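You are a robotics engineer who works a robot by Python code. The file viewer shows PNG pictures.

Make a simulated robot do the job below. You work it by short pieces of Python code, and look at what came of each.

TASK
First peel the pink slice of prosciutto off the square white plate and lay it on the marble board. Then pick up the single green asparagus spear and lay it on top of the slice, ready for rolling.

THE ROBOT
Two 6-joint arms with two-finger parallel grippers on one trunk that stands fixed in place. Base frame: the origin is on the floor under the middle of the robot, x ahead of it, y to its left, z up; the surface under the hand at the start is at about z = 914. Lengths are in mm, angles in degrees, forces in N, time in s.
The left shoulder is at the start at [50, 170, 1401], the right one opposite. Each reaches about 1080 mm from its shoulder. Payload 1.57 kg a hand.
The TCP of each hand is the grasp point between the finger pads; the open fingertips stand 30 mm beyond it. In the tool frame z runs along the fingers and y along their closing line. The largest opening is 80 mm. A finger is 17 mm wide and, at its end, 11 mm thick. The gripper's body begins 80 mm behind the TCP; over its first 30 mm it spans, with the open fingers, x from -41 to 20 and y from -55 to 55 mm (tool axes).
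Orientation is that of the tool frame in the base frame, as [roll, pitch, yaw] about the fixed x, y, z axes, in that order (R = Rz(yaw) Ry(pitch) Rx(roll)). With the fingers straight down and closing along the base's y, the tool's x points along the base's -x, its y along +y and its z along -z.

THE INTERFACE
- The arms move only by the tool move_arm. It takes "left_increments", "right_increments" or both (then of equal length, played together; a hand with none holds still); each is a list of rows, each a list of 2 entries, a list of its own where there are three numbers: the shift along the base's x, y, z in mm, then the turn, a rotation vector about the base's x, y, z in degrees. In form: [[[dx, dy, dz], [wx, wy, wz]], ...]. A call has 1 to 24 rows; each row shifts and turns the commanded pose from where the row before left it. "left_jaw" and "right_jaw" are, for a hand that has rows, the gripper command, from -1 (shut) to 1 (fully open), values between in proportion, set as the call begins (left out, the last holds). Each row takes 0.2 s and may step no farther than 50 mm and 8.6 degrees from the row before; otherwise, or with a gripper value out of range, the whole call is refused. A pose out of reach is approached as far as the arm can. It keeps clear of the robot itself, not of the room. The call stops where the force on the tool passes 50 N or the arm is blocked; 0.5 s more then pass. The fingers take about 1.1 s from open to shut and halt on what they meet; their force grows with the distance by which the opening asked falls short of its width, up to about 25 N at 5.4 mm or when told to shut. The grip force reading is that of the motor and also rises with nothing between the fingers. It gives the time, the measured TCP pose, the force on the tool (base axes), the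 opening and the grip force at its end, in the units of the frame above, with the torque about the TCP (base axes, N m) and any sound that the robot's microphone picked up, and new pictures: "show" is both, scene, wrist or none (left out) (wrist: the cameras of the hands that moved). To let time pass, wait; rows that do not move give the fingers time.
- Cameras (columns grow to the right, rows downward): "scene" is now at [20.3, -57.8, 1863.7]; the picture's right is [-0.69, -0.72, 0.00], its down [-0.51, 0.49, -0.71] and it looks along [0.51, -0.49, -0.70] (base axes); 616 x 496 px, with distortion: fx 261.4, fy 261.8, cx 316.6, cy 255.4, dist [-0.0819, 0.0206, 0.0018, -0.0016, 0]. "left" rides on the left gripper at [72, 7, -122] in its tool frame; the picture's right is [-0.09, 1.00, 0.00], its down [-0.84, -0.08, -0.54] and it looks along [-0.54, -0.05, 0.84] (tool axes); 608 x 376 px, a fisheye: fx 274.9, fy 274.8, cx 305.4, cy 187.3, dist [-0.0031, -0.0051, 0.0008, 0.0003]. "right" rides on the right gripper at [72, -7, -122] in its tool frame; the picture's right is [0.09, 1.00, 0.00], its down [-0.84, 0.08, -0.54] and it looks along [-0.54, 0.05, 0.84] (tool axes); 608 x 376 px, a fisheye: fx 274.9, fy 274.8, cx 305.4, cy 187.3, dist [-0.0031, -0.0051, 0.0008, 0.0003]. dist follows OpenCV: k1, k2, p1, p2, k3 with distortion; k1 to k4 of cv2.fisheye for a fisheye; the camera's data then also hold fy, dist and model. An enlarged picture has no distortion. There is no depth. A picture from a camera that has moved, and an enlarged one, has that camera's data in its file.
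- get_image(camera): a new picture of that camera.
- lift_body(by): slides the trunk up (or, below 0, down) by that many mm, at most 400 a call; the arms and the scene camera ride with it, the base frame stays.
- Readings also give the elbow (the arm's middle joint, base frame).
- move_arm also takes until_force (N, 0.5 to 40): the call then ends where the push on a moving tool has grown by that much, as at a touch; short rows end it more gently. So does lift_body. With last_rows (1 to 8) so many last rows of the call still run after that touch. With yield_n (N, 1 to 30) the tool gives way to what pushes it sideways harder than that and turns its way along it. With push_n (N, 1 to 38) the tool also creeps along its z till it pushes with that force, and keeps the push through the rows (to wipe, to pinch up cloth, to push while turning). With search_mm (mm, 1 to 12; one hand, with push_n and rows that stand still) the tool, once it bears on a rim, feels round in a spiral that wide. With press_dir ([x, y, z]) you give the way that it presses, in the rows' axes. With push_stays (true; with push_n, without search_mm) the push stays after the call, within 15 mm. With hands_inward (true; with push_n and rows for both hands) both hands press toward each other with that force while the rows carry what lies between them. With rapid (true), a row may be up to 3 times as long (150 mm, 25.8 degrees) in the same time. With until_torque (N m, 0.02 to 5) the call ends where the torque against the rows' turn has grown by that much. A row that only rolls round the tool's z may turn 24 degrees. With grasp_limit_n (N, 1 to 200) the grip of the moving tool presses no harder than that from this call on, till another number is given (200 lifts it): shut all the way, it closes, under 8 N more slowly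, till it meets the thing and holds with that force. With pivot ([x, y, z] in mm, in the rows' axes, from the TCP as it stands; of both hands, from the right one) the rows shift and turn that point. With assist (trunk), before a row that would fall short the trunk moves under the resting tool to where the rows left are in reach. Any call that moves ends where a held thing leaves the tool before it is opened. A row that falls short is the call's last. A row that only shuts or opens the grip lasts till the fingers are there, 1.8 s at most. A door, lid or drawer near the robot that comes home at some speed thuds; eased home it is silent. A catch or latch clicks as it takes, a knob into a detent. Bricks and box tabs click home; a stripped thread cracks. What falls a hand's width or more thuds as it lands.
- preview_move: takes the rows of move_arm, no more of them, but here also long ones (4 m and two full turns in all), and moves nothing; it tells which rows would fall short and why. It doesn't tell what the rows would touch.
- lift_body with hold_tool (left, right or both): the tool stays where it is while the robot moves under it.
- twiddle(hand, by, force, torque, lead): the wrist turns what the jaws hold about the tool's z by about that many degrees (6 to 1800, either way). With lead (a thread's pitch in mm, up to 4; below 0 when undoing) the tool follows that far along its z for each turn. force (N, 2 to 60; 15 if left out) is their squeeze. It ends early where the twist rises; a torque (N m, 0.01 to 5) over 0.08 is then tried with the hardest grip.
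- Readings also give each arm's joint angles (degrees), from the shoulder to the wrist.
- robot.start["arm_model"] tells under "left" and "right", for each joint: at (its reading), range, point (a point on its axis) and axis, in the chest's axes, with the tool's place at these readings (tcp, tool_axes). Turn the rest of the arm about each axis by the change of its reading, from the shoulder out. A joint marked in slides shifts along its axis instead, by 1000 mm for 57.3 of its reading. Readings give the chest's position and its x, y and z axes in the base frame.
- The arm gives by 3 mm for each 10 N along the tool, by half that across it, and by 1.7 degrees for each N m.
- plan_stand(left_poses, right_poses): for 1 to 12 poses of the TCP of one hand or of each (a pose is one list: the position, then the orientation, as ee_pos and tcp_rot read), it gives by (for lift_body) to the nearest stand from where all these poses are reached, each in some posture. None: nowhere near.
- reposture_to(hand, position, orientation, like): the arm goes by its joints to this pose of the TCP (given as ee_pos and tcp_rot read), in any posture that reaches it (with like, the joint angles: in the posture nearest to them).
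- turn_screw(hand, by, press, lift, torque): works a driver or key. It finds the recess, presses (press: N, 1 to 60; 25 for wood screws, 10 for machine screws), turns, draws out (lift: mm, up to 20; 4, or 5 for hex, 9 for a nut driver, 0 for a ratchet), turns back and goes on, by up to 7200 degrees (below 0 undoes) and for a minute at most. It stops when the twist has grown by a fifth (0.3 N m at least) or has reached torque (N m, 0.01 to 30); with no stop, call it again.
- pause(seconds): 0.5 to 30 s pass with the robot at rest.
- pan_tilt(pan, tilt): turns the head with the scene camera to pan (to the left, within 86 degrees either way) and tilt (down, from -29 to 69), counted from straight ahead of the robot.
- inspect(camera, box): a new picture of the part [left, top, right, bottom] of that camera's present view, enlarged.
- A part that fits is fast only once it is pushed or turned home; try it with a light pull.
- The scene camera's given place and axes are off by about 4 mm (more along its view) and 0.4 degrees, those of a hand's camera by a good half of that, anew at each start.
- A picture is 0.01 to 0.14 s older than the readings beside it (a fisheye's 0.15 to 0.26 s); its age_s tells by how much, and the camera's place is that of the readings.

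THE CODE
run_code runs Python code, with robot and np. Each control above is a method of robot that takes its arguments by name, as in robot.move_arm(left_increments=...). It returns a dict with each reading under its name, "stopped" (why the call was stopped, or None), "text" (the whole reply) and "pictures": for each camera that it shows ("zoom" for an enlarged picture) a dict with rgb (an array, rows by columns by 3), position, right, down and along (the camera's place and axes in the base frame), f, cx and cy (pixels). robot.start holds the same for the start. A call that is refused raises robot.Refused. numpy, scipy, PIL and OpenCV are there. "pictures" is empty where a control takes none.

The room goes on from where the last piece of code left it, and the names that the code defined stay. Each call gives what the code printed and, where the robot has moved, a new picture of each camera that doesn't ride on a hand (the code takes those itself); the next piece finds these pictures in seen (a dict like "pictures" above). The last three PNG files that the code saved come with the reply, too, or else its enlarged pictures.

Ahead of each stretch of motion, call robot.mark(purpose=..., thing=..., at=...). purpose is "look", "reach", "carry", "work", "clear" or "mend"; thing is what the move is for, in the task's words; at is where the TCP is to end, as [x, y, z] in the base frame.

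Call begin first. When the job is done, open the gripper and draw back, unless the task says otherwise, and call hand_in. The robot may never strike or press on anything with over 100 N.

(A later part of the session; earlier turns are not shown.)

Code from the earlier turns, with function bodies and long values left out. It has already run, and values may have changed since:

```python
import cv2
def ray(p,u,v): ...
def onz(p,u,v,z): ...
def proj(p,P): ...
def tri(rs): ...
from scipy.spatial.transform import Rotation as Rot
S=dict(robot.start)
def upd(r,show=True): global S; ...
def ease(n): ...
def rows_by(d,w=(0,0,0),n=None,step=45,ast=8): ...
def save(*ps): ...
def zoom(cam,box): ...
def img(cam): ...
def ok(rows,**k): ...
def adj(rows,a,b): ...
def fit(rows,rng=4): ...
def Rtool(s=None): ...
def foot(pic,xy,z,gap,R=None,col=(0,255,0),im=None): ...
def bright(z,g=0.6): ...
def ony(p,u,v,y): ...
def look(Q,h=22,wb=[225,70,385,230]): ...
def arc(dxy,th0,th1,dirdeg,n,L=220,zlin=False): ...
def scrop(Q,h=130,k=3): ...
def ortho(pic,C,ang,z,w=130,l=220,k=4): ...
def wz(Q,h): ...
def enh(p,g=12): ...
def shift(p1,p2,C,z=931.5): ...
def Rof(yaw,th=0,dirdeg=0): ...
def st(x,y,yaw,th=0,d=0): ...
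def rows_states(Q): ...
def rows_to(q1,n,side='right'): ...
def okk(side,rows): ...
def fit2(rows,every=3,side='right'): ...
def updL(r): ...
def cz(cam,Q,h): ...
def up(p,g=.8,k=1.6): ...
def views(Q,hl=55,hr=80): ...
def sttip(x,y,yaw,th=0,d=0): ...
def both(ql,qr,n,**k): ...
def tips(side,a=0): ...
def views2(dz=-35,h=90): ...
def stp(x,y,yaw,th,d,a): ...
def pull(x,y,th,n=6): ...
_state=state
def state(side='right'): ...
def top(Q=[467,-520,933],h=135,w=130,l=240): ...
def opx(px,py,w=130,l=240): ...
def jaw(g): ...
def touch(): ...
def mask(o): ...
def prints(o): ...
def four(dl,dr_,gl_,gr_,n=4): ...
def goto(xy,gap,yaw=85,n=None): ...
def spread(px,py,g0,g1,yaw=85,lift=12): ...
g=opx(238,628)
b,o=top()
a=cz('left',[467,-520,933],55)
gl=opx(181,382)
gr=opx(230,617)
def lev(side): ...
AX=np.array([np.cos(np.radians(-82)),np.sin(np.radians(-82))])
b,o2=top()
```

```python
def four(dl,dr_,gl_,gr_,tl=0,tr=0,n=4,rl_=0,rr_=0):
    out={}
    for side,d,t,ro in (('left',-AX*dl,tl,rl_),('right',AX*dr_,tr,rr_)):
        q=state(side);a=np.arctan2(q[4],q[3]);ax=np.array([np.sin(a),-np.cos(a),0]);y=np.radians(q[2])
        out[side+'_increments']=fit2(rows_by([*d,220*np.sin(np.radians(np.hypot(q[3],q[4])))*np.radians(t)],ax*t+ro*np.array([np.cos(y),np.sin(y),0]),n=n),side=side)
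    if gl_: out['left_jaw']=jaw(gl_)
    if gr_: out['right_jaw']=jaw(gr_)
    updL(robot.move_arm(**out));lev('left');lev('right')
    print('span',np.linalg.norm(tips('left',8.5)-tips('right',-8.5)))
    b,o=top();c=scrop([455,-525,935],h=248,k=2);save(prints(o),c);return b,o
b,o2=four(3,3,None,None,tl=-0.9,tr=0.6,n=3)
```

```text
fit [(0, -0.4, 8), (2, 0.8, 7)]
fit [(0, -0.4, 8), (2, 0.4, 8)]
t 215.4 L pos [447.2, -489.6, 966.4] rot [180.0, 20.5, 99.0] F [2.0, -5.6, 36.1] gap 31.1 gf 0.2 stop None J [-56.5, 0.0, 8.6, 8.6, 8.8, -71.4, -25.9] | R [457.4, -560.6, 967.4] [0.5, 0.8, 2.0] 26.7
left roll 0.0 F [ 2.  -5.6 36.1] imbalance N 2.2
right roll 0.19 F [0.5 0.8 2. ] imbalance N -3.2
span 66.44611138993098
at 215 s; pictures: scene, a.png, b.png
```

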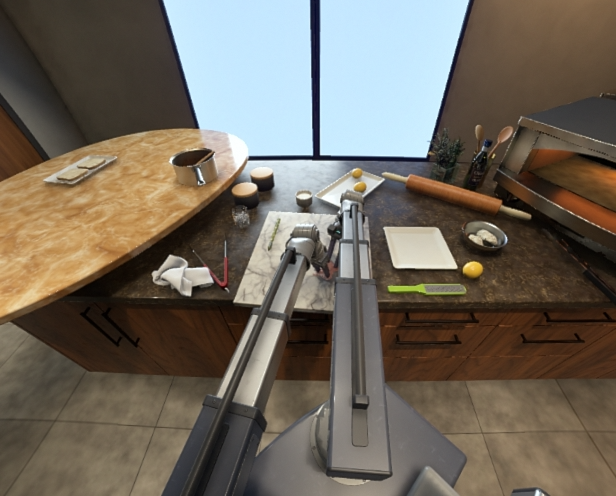

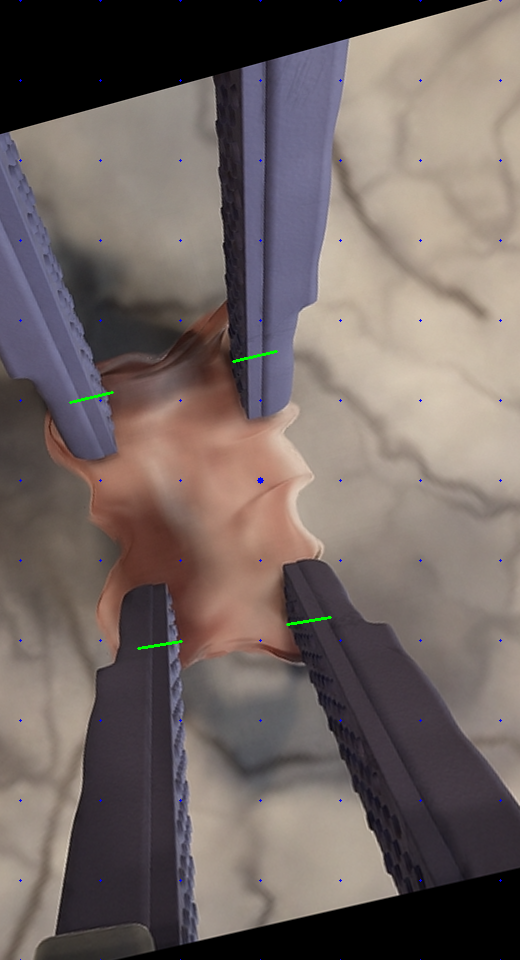

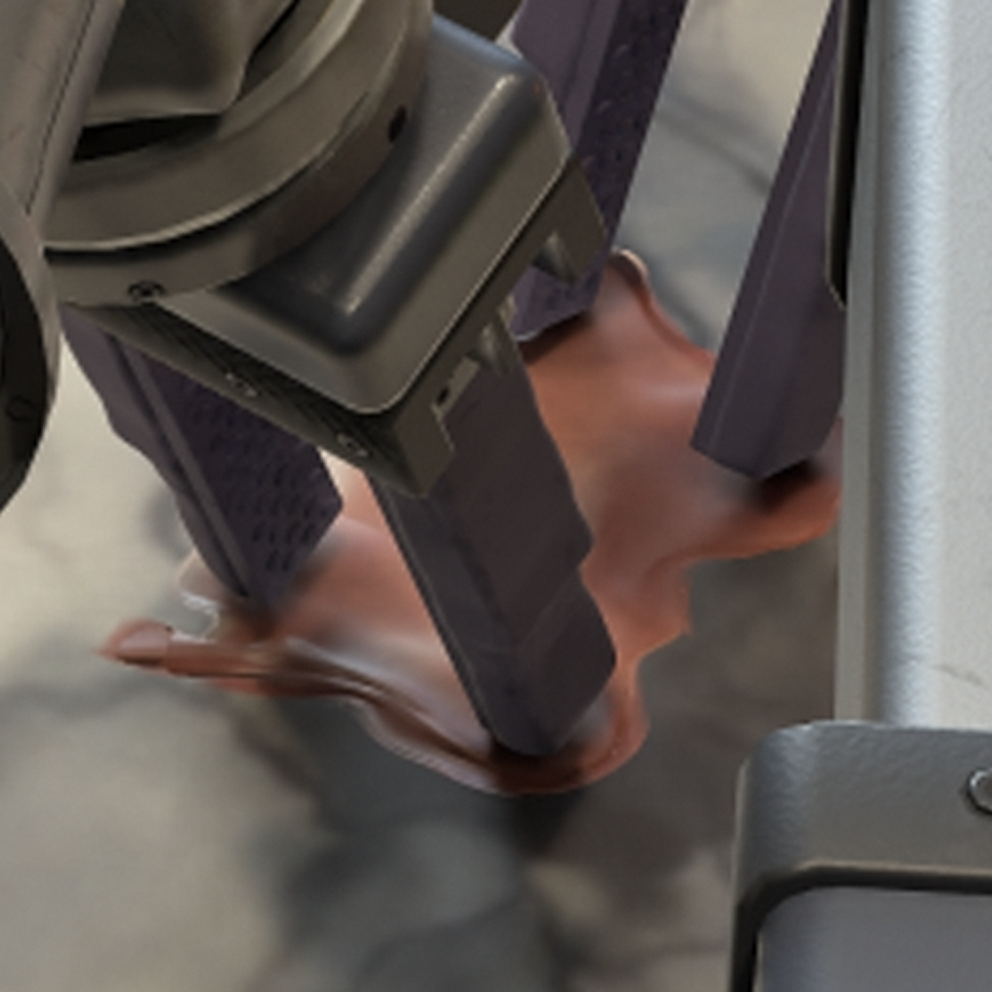

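```python
b,o2=four(2,2,None,None,tl=0.5,tr=-0.3,n=3)
```

```text
fit [(0, -1.1, 8), (2, 0.4, 8)]
fit [(0, -0.4, 8), (2, 0.4, 8)]
t 216.3 L pos [446.4, -485.8, 966.2] rot [180.0, 20.5, 99.0] F [0.1, -4.8, 21.6] gap 31.1 gf 0.0 stop None J [-56.4, 0.0, 8.5, 8.5, 8.8, -71.5, -26.0] | R [458.1, -561.4, 966.0] [0.1, 1.5, 13.5] 26.7
left roll 0.0 F [ 0.1 -4.8 21.6] imbalance N 0.3
right roll 0.37 F [ 0.1  1.5 13.5] imbalance N 1.2
span 71.43690722885536
at 216 s; pictures: scene, a.png, b.png
```

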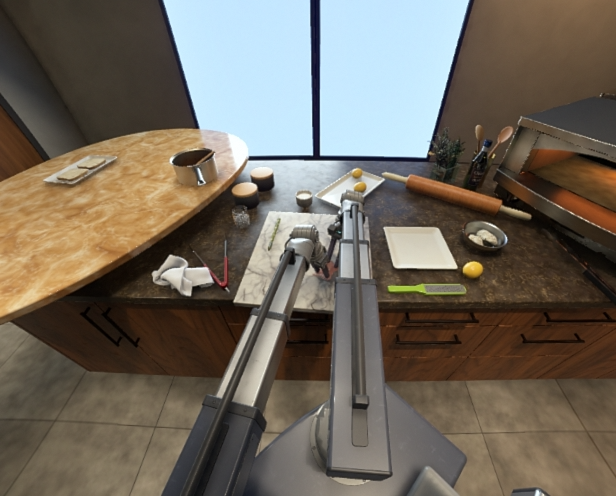

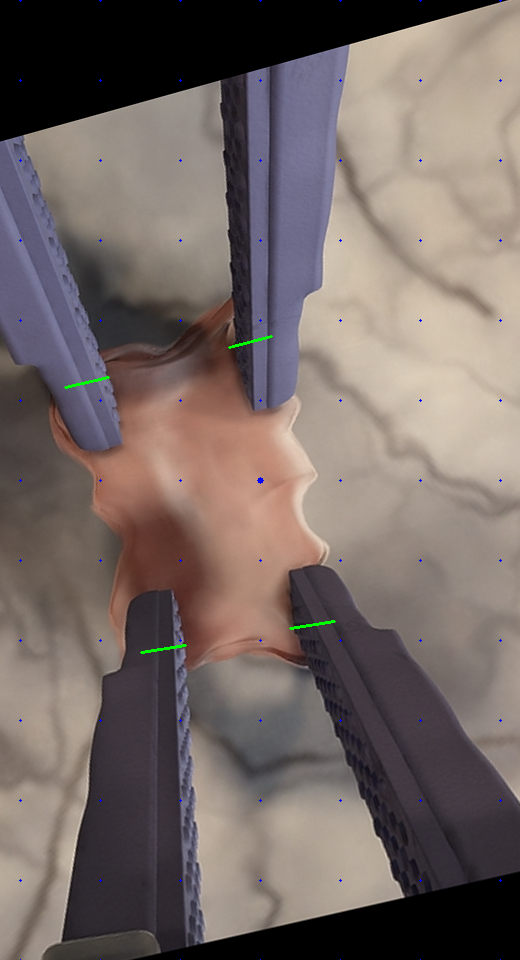

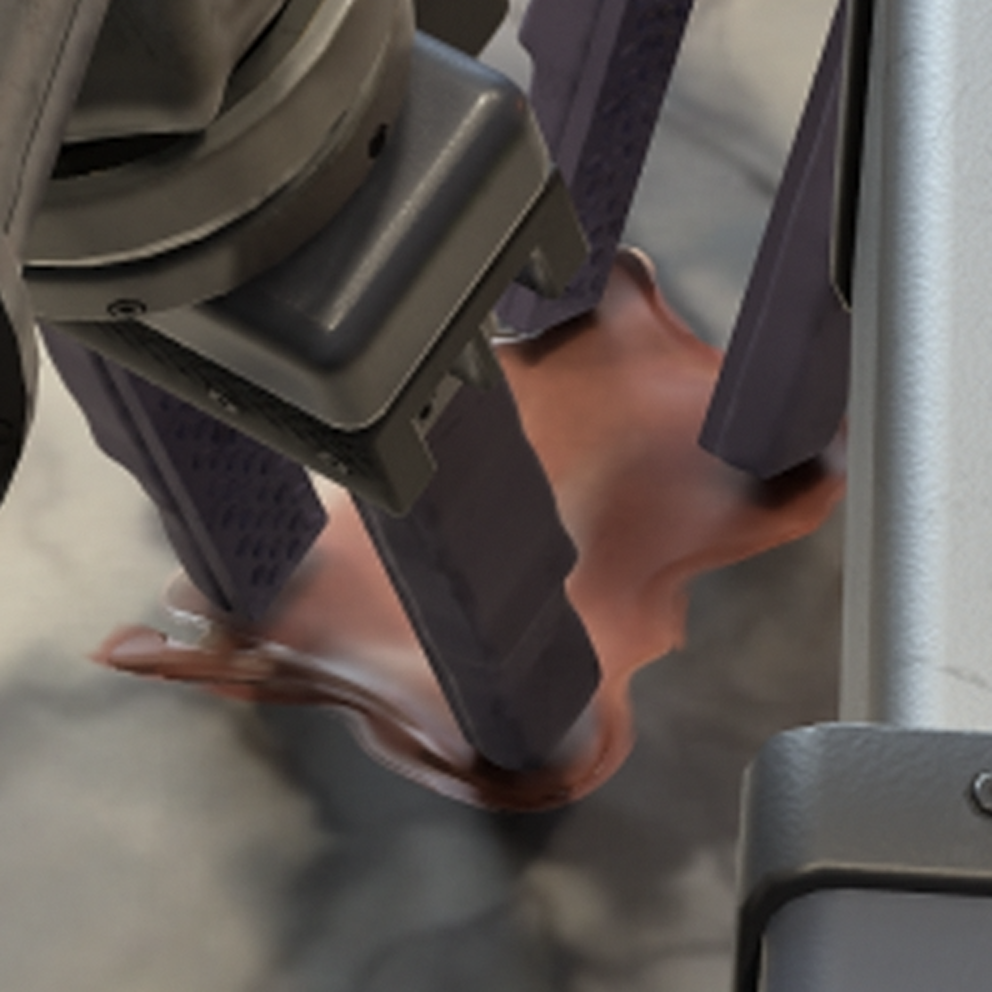

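```python
b,o2=four(7,7,40,37,tl=0.1,n=5)
```

```text
fit [(0, 0.4, 8), (3, 0.4, 8), (4, 0.0, 9)]
fit [(0, 0.0, 9), (3, 0.0, 7), (4, 0.4, 8)]
t 218.6 L pos [446.1, -480.0, 966.6] rot [179.8, 20.7, 99.1] F [1.1, -5.3, 20.6] gap 39.4 gf 0.1 stop None J [-56.2, 0.0, 8.3, 8.4, 8.9, -71.2, -26.2] | R [459.1, -566.7, 965.8] [-1.3, 2.8, 11.5] 36.7
left roll 0.19 F [ 1.1 -5.3 20.6] imbalance N 5.1
right roll 0.19 F [-1.3  2.8 11.5] imbalance N -2.2
span 82.32946254349238
at 219 s; pictures: scene, a.png, b.png
```

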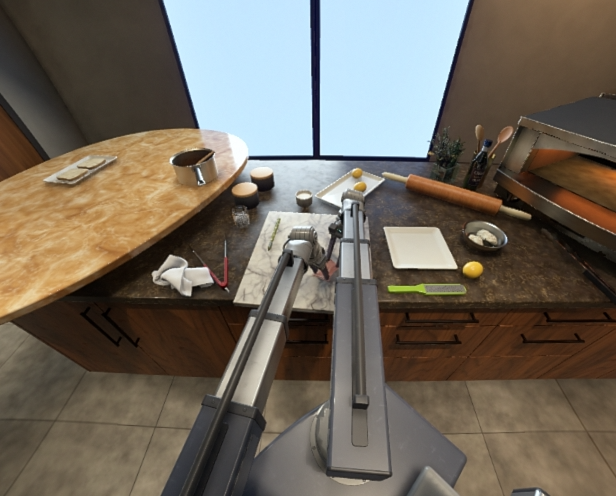

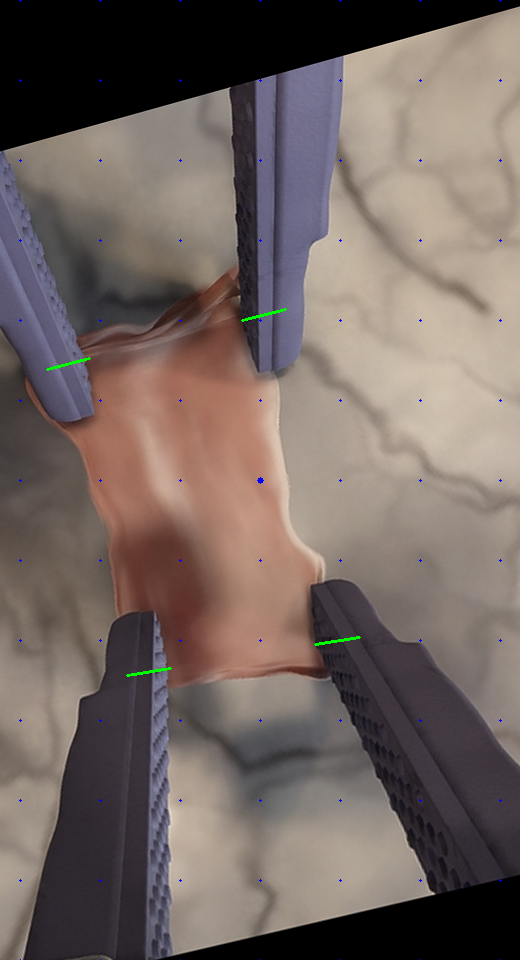

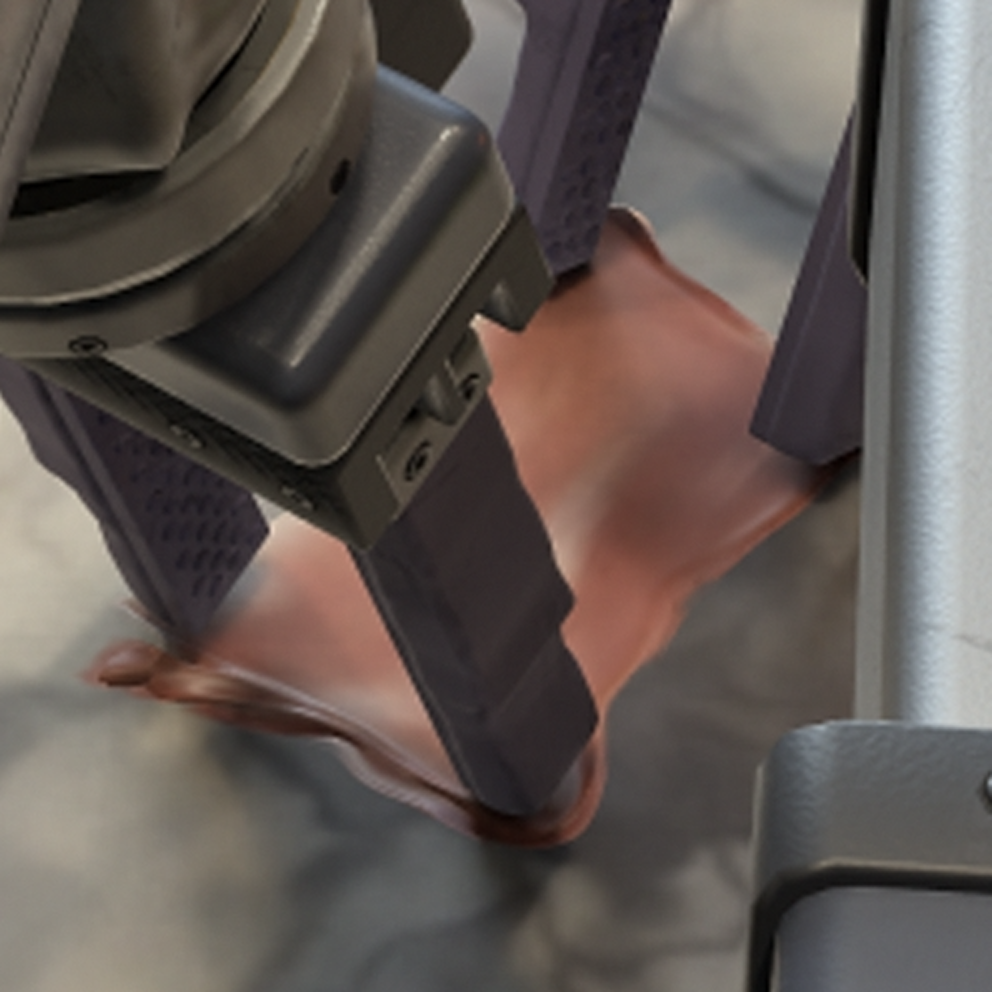

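```python
b,o2=four(7,7,48,46,tr=-0.1,n=5)
```

```text
fit [(0, -1.1, 8), (3, 0.4, 8), (4, 0.4, 8)]
fit [(0, -0.4, 8), (3, 0.0, 7), (4, 0.4, 8)]
t 220.8 L pos [444.3, -473.1, 966.2] rot [180.0, 20.9, 99.3] F [1.0, -5.8, 16.2] gap 47.2 gf 0.0 stop None J [-56.0, 0.0, 8.1, 8.2, 9.0, -71.2, -26.2] | R [458.7, -573.5, 967.5] [-0.5, 5.1, 13.2] 44.3
left roll 0.0 F [ 1.  -5.8 16.2] imbalance N 4.2
right roll 0.28 F [-0.5  5.1 13.2] imbalance N 2.6
span 95.98540325593065
at 221 s; pictures: scene, a.png, b.png
```

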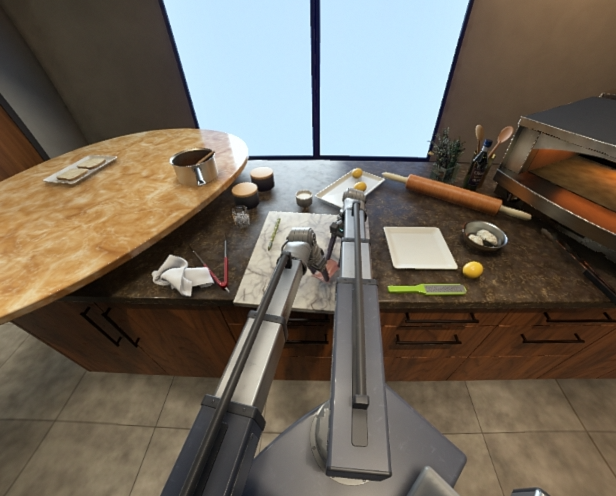

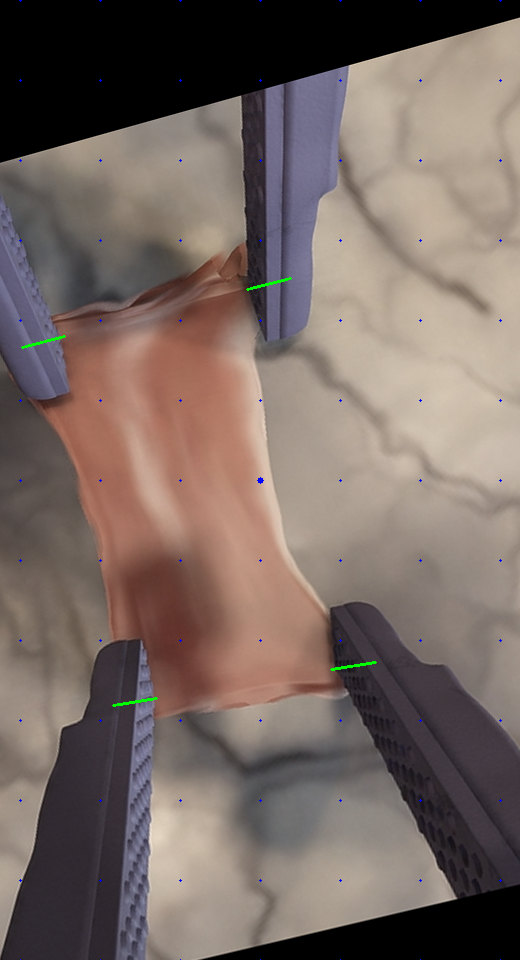

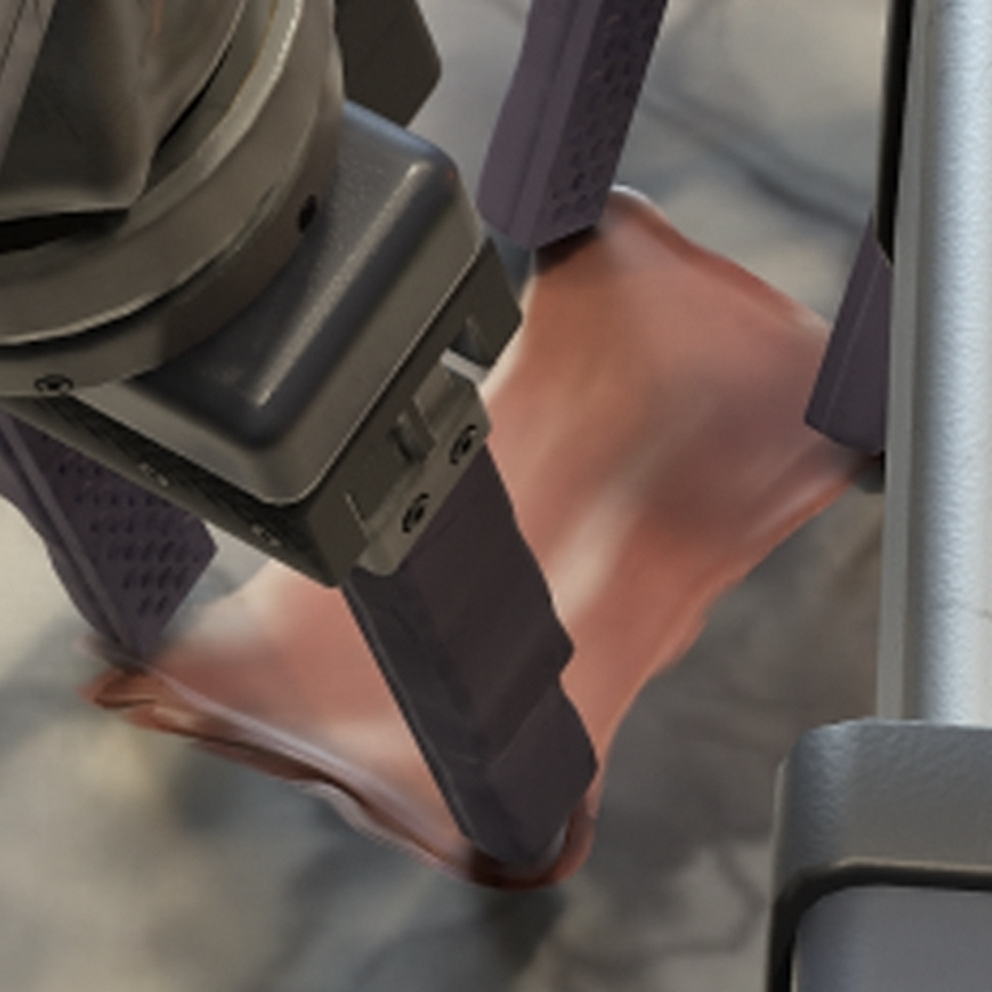

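```python
robot.mark(purpose='mend',thing='pink slice of prosciutto',at=[458,-478,980])
updL(robot.lift_body(by=28))
updL(robot.move_arm(left_increments=fit2(rows_to(st(575,-300,70,35,-115),11,'left'),side='left'),left_jaw=1))
b,o=top();z_=cz('right',[445,-478,933],62);c=scrop([452,-520,935],h=248,k=2)
save(o,cv2.resize(z_['rgb'],None,fx=1.5,fy=1.5,interpolation=cv2.INTER_CUBIC),c)
print(mask(o).sum()/16)
```

```text
t 221.8 L pos [444.9, -473.4, 991.7] rot [179.8, 19.9, 99.1] F [0.4, 0.6, 0.0] gap 48.4 gf 0.0 stop None J [-56.0, 0.0, 8.1, 8.2, 8.6, -71.9, -26.3] | R [461.9, -577.2, 991.5] [0.0, -0.1, 0.0] 45.7
fit [(0, 0.0, 7), (3, 0.0, 7), (6, 1.1, 8), (9, -0.4, 8), (10, -0.4, 8)]
t 224.4 L pos [576.8, -299.8, 1019.2] rot [-176.5, 34.9, 70.8] F [-0.5, 0.3, 0.0] gap 79.9 gf 0.1 stop None J [-31.4, 0.0, 8.0, 8.1, 34.9, -86.5, -80.0] | R [460.7, -576.0, 993.3] [0.5, 0.3, 0.5] 45.7
5285.75
at 224 s; pictures: scene, a.png, b.png, c.png
```

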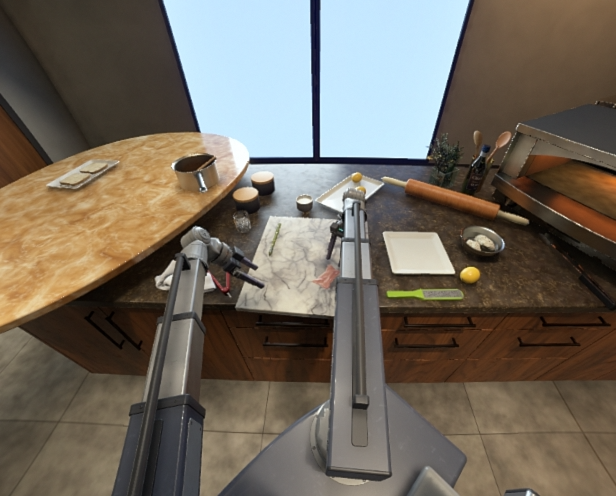

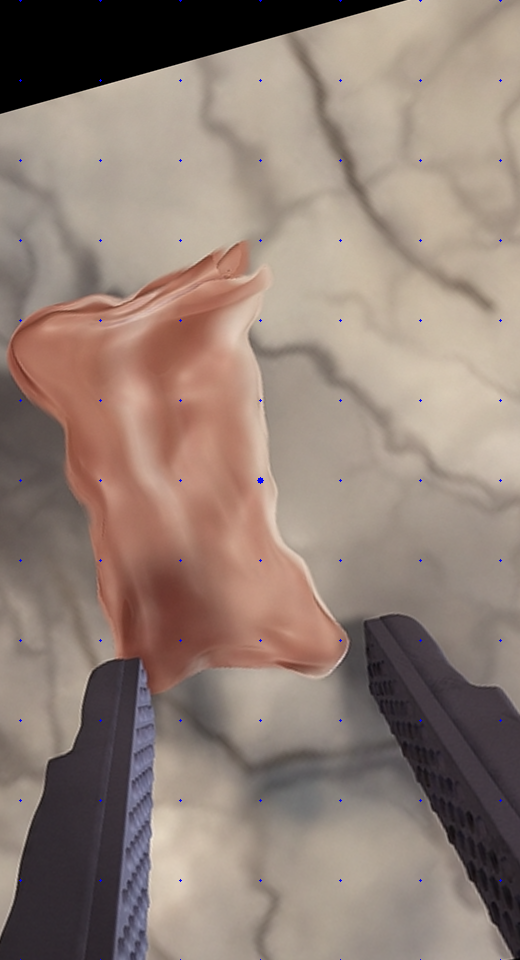

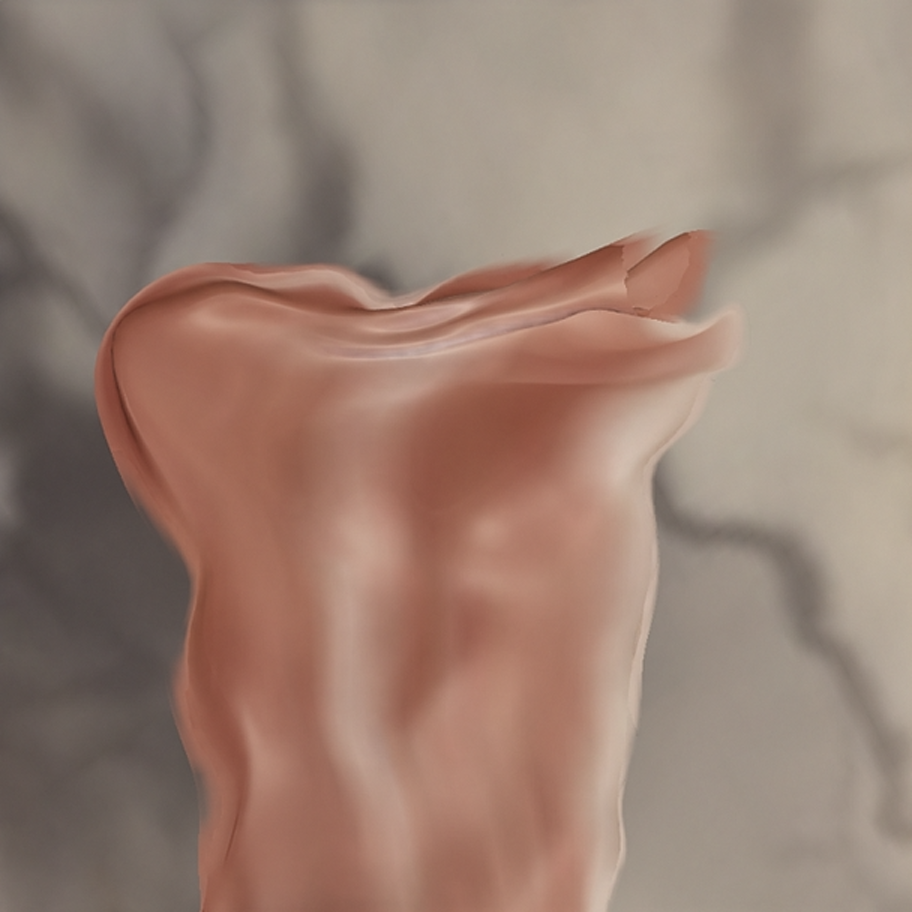

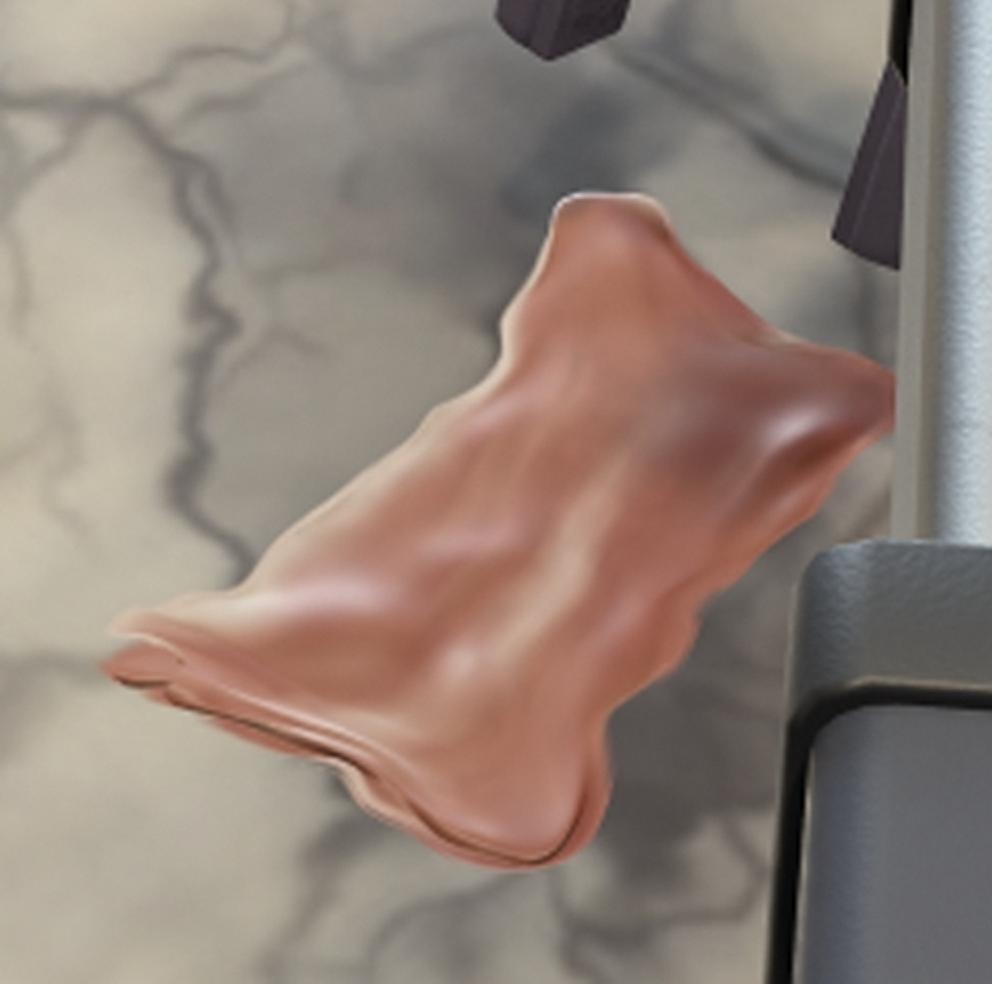

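```python
import inspect as _i
z_,o_=top()
sc=img('scene')
save(sc['rgb'] if isinstance(sc,dict) else sc, z_['rgb'] if isinstance(z_,dict) else z_, o_)
print(S['text'] if 'text' in S else S.keys())
```

```text
time_s: 224.4
left_ee_pos: [576.8, -299.8, 1019.2]
left_tcp_rot: [-176.5, 34.9, 70.8]
left_wrist_force: [-0.5, 0.3, 0.0]
left_ft_torque: [-0.02, 0.03, 0.01]
left_finger_gap: 79.9
left_finger_force: 0.1
left_joint angles: [-31.4, 0.0, 8.0, 8.1, 34.9, -86.5, -80.0]
left_elbow: [542.7, -133.2, 1200.8]
right_ee_pos: [460.7, -576.0, 993.3]
right_tcp_rot: [179.7, -20.2, 94.4]
right_wrist_force: [0.5, 0.3, 0.5]
right_ft_torque: [-0.03, 0.01, 0.04]
right_finger_gap: 45.7
right_finger_force: 0.1
right_joint angles: [49.2, 0.0, 6.8, 6.8, 12.6, -106.0, 38.3]
right_elbow: [401.8, -575.5, 1197.6]
left joints allow a turn about the tool's z of: [90.0, -250.0]
trunk travel left (down, up): [-705.0, 265.0]
chest position: [1.1, -1.2, 1199.9]
chest axes: [[1.0, 0.0, -0.0003], [0.0, 1.0, 0.0012], [0.0003, -0.0012, 1.0]]
head pan, tilt: [-43.8, 44.7]
at 224 s; pictures: a.png, b.png, c.png
```

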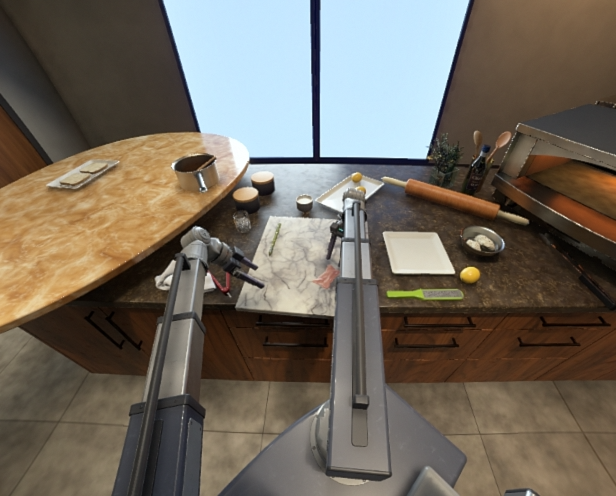

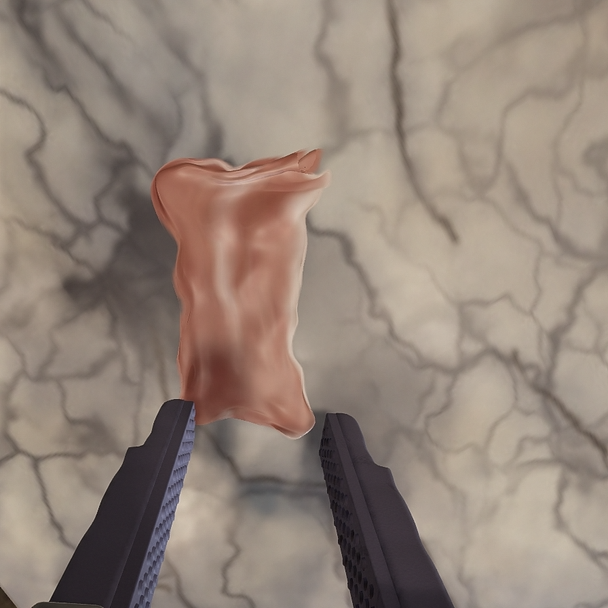

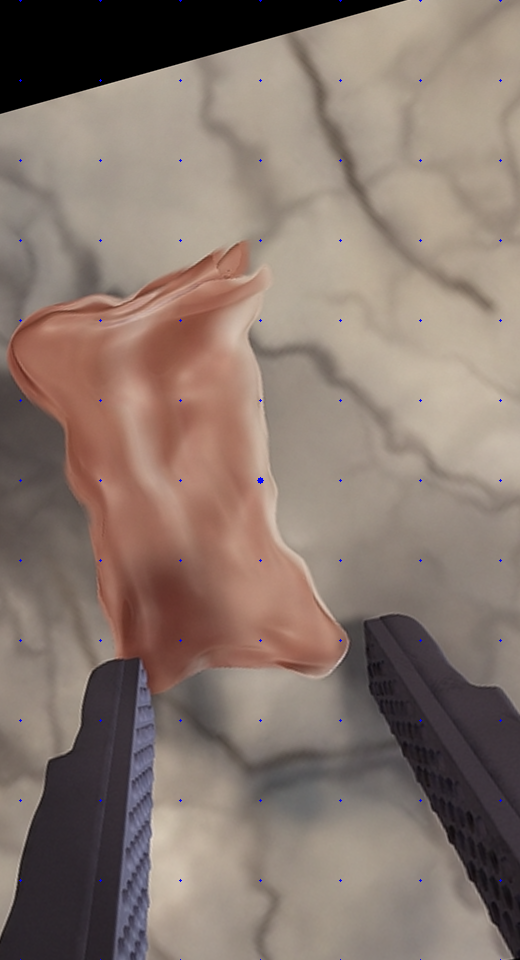

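```python
g=globals()
for k,v in list(g.items()):
    if isinstance(v,dict) and 'rgb' in v: print('pic',k,v['rgb'].shape,np.round(v['position']))
    elif isinstance(v,np.ndarray) and v.ndim==3: print('arr',k,v.shape)
import os;print([f for f in os.listdir('.')])
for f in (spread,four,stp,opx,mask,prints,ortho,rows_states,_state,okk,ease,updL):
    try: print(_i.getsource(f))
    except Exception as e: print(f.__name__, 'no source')
L_=cz('left',[446,-520,933],50)
save(L_,scrop([446,-520,933]))
```

```text
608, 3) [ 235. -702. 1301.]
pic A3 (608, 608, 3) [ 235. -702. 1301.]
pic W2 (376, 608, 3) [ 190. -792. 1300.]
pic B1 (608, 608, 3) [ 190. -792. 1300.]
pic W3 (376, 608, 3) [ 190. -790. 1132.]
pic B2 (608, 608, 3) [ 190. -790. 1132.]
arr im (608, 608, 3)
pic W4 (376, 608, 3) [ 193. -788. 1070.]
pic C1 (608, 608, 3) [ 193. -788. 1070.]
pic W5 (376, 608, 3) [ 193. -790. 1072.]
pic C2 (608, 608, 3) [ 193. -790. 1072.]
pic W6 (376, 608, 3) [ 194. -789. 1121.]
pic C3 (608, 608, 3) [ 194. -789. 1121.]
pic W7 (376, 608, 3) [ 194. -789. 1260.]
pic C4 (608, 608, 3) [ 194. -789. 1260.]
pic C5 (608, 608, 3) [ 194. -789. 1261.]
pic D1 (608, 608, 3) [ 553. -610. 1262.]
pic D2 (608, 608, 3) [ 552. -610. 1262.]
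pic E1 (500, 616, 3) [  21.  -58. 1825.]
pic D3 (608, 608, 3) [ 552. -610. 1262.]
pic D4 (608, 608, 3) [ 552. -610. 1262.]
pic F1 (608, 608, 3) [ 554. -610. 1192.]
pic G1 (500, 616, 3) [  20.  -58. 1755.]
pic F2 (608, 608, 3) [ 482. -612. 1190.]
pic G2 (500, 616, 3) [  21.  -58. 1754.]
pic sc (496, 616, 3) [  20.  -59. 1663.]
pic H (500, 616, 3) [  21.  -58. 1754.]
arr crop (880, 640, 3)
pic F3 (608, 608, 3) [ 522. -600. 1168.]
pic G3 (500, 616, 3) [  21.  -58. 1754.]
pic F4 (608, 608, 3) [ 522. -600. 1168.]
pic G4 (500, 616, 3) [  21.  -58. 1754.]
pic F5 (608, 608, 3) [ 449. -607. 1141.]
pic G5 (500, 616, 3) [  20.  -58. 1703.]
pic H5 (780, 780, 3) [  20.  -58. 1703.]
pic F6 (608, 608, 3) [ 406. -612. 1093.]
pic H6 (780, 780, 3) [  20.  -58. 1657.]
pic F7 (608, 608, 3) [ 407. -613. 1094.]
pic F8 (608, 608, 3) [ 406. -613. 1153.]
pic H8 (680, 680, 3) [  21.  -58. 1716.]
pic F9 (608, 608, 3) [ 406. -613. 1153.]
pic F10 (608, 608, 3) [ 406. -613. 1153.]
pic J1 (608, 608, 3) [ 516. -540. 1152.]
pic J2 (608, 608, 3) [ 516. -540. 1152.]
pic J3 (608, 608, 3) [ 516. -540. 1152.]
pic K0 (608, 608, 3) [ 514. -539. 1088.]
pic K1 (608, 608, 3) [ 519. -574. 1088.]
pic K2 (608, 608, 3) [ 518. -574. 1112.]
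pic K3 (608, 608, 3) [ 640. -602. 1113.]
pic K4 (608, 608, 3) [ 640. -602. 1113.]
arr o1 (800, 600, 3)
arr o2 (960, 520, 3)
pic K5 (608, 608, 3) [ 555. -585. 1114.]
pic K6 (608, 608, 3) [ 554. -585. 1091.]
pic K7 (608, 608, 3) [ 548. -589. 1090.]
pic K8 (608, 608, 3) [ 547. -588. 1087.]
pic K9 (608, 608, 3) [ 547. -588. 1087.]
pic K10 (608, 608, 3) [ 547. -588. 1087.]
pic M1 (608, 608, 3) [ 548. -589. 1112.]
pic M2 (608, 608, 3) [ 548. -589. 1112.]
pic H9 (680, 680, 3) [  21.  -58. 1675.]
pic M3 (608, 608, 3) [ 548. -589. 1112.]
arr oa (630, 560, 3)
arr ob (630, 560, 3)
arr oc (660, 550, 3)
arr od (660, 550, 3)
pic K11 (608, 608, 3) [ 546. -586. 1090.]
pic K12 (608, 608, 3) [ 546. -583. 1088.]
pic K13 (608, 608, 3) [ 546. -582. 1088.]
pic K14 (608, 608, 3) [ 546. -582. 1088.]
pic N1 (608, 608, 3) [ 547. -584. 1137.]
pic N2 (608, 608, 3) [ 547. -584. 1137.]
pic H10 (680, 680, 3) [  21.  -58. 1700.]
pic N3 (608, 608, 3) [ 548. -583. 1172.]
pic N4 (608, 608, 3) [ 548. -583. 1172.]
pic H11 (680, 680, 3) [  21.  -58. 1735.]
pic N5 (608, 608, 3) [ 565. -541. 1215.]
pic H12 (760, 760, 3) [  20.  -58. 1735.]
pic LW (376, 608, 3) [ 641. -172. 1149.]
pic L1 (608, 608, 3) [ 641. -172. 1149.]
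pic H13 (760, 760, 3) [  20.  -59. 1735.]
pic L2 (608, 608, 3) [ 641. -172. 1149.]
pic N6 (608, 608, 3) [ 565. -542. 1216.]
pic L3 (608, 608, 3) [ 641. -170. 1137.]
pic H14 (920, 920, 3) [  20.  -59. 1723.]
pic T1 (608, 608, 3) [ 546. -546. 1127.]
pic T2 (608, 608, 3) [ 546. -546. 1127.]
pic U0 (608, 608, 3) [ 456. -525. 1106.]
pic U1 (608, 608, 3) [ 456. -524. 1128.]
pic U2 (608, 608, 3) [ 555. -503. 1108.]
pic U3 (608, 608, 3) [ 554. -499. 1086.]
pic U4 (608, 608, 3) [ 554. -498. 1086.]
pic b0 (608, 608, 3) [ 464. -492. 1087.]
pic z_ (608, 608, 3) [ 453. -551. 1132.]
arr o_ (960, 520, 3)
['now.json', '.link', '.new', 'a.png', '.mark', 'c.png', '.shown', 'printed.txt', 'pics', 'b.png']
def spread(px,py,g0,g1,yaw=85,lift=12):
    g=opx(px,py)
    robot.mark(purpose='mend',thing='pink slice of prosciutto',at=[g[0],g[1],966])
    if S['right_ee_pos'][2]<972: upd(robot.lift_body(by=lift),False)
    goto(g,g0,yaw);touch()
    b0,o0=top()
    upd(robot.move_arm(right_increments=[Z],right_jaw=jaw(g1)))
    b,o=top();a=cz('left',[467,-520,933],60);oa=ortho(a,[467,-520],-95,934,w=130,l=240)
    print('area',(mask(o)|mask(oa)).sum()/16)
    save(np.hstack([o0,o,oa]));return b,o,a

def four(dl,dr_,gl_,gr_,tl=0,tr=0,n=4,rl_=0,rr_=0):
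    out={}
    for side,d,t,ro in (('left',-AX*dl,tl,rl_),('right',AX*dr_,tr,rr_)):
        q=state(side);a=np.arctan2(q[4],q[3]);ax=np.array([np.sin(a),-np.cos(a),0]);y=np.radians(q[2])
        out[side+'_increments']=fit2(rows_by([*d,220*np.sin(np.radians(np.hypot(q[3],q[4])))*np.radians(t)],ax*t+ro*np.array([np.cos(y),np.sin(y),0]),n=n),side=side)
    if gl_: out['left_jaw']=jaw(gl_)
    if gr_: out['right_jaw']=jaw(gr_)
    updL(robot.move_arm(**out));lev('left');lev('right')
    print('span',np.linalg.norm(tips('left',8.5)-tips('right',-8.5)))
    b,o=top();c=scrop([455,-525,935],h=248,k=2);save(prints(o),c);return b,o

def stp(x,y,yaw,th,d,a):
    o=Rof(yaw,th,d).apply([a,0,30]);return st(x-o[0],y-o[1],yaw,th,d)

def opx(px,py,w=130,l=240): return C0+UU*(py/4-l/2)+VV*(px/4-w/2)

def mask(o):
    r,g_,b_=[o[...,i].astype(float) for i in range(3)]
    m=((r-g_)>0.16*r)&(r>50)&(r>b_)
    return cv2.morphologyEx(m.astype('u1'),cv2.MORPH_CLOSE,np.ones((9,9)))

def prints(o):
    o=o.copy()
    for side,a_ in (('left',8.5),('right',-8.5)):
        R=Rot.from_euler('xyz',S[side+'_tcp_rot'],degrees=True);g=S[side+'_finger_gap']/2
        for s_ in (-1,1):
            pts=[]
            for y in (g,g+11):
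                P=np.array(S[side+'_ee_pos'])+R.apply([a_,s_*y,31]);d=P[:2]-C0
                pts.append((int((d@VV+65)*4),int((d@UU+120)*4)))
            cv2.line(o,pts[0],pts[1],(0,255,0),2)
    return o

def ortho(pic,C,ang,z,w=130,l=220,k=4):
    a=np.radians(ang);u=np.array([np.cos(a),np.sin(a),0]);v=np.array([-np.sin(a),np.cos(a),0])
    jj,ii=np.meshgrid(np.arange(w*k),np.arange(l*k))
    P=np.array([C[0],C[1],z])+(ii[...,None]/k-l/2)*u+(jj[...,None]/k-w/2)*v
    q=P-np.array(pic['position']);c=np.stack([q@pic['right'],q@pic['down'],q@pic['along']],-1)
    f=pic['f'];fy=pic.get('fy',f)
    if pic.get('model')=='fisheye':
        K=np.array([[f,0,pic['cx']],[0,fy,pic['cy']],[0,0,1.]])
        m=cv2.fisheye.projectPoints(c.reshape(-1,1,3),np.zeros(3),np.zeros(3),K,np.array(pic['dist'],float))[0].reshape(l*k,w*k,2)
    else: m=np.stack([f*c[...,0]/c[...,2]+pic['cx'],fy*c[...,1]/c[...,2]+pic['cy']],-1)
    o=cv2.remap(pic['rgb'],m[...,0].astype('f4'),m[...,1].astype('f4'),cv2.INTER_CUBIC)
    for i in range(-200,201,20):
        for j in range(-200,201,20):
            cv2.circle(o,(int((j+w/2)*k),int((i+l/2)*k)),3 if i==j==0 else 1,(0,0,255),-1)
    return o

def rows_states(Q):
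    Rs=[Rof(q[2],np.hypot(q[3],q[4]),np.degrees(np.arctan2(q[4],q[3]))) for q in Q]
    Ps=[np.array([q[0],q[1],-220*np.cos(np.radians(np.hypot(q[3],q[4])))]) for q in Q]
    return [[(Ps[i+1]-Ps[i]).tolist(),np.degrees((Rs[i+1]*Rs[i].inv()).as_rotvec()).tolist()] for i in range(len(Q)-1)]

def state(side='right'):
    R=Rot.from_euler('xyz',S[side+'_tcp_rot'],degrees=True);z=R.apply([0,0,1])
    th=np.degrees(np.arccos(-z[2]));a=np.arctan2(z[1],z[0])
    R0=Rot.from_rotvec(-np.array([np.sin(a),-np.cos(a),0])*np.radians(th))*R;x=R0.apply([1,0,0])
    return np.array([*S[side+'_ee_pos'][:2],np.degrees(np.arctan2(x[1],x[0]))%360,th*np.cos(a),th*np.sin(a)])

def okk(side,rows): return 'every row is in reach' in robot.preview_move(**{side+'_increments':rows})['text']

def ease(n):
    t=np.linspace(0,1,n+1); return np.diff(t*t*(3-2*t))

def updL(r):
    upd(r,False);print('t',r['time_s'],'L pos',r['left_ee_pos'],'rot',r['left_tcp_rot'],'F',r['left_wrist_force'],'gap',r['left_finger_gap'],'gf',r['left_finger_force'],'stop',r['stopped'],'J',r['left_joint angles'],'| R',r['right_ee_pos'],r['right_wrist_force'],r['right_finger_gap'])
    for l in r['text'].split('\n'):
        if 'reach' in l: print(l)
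at 224 s; pictures: a.png, b.png
```

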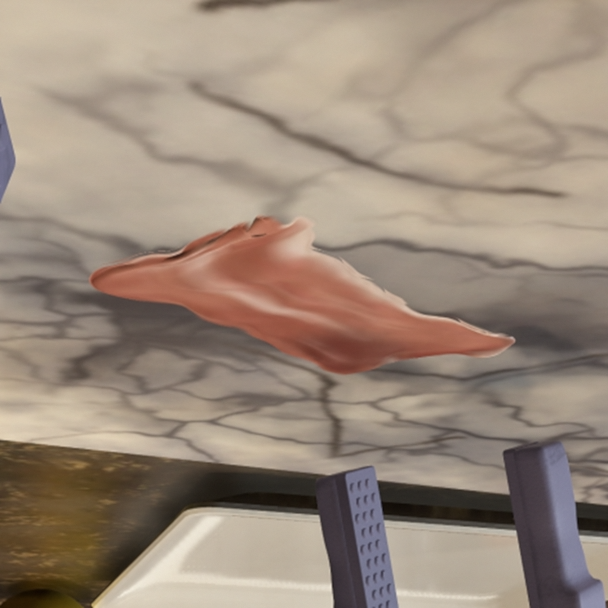

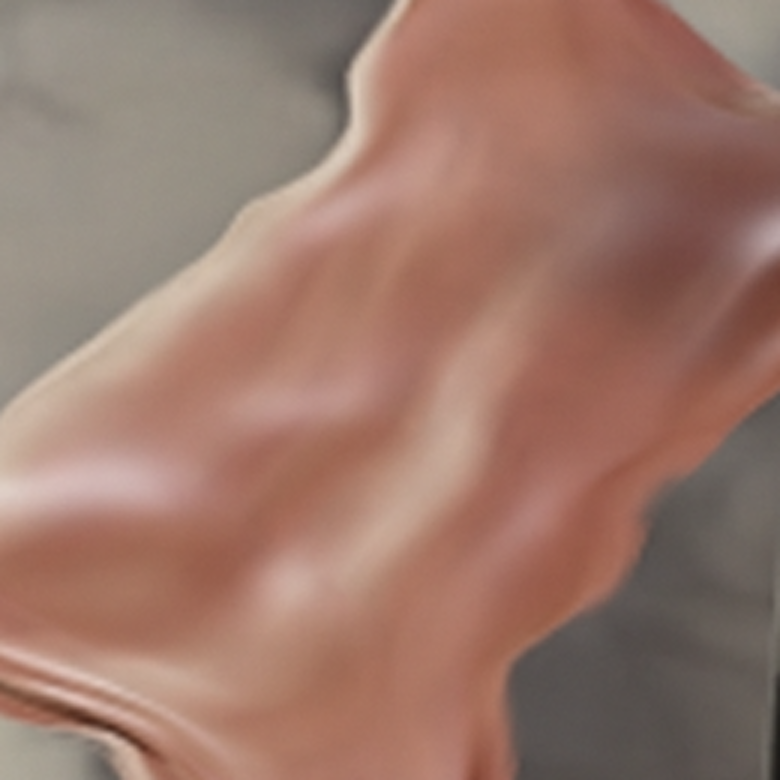

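```python
def sheet(names,cols=3,s=500):
    ims=[]
    for n in names:
        v=globals()[n];im=cv2.resize(v['rgb'],(s,s));cv2.putText(im,n,(5,25),0,0.8,(0,255,0),2);ims.append(im)
    while len(ims)%cols: ims.append(np.zeros_like(ims[0]))
    return np.vstack([np.hstack(ims[i:i+cols]) for i in range(0,len(ims),cols)])
save(sheet(['B1','B2','C3','C4','E1','G1']),sheet(['J1','K4','M1','N1','L1','L3']),sheet(['T1','U0','U1','U2','U4','b0']))
```

```text
at 224 s; pictures: a.png, b.png, c.png
```

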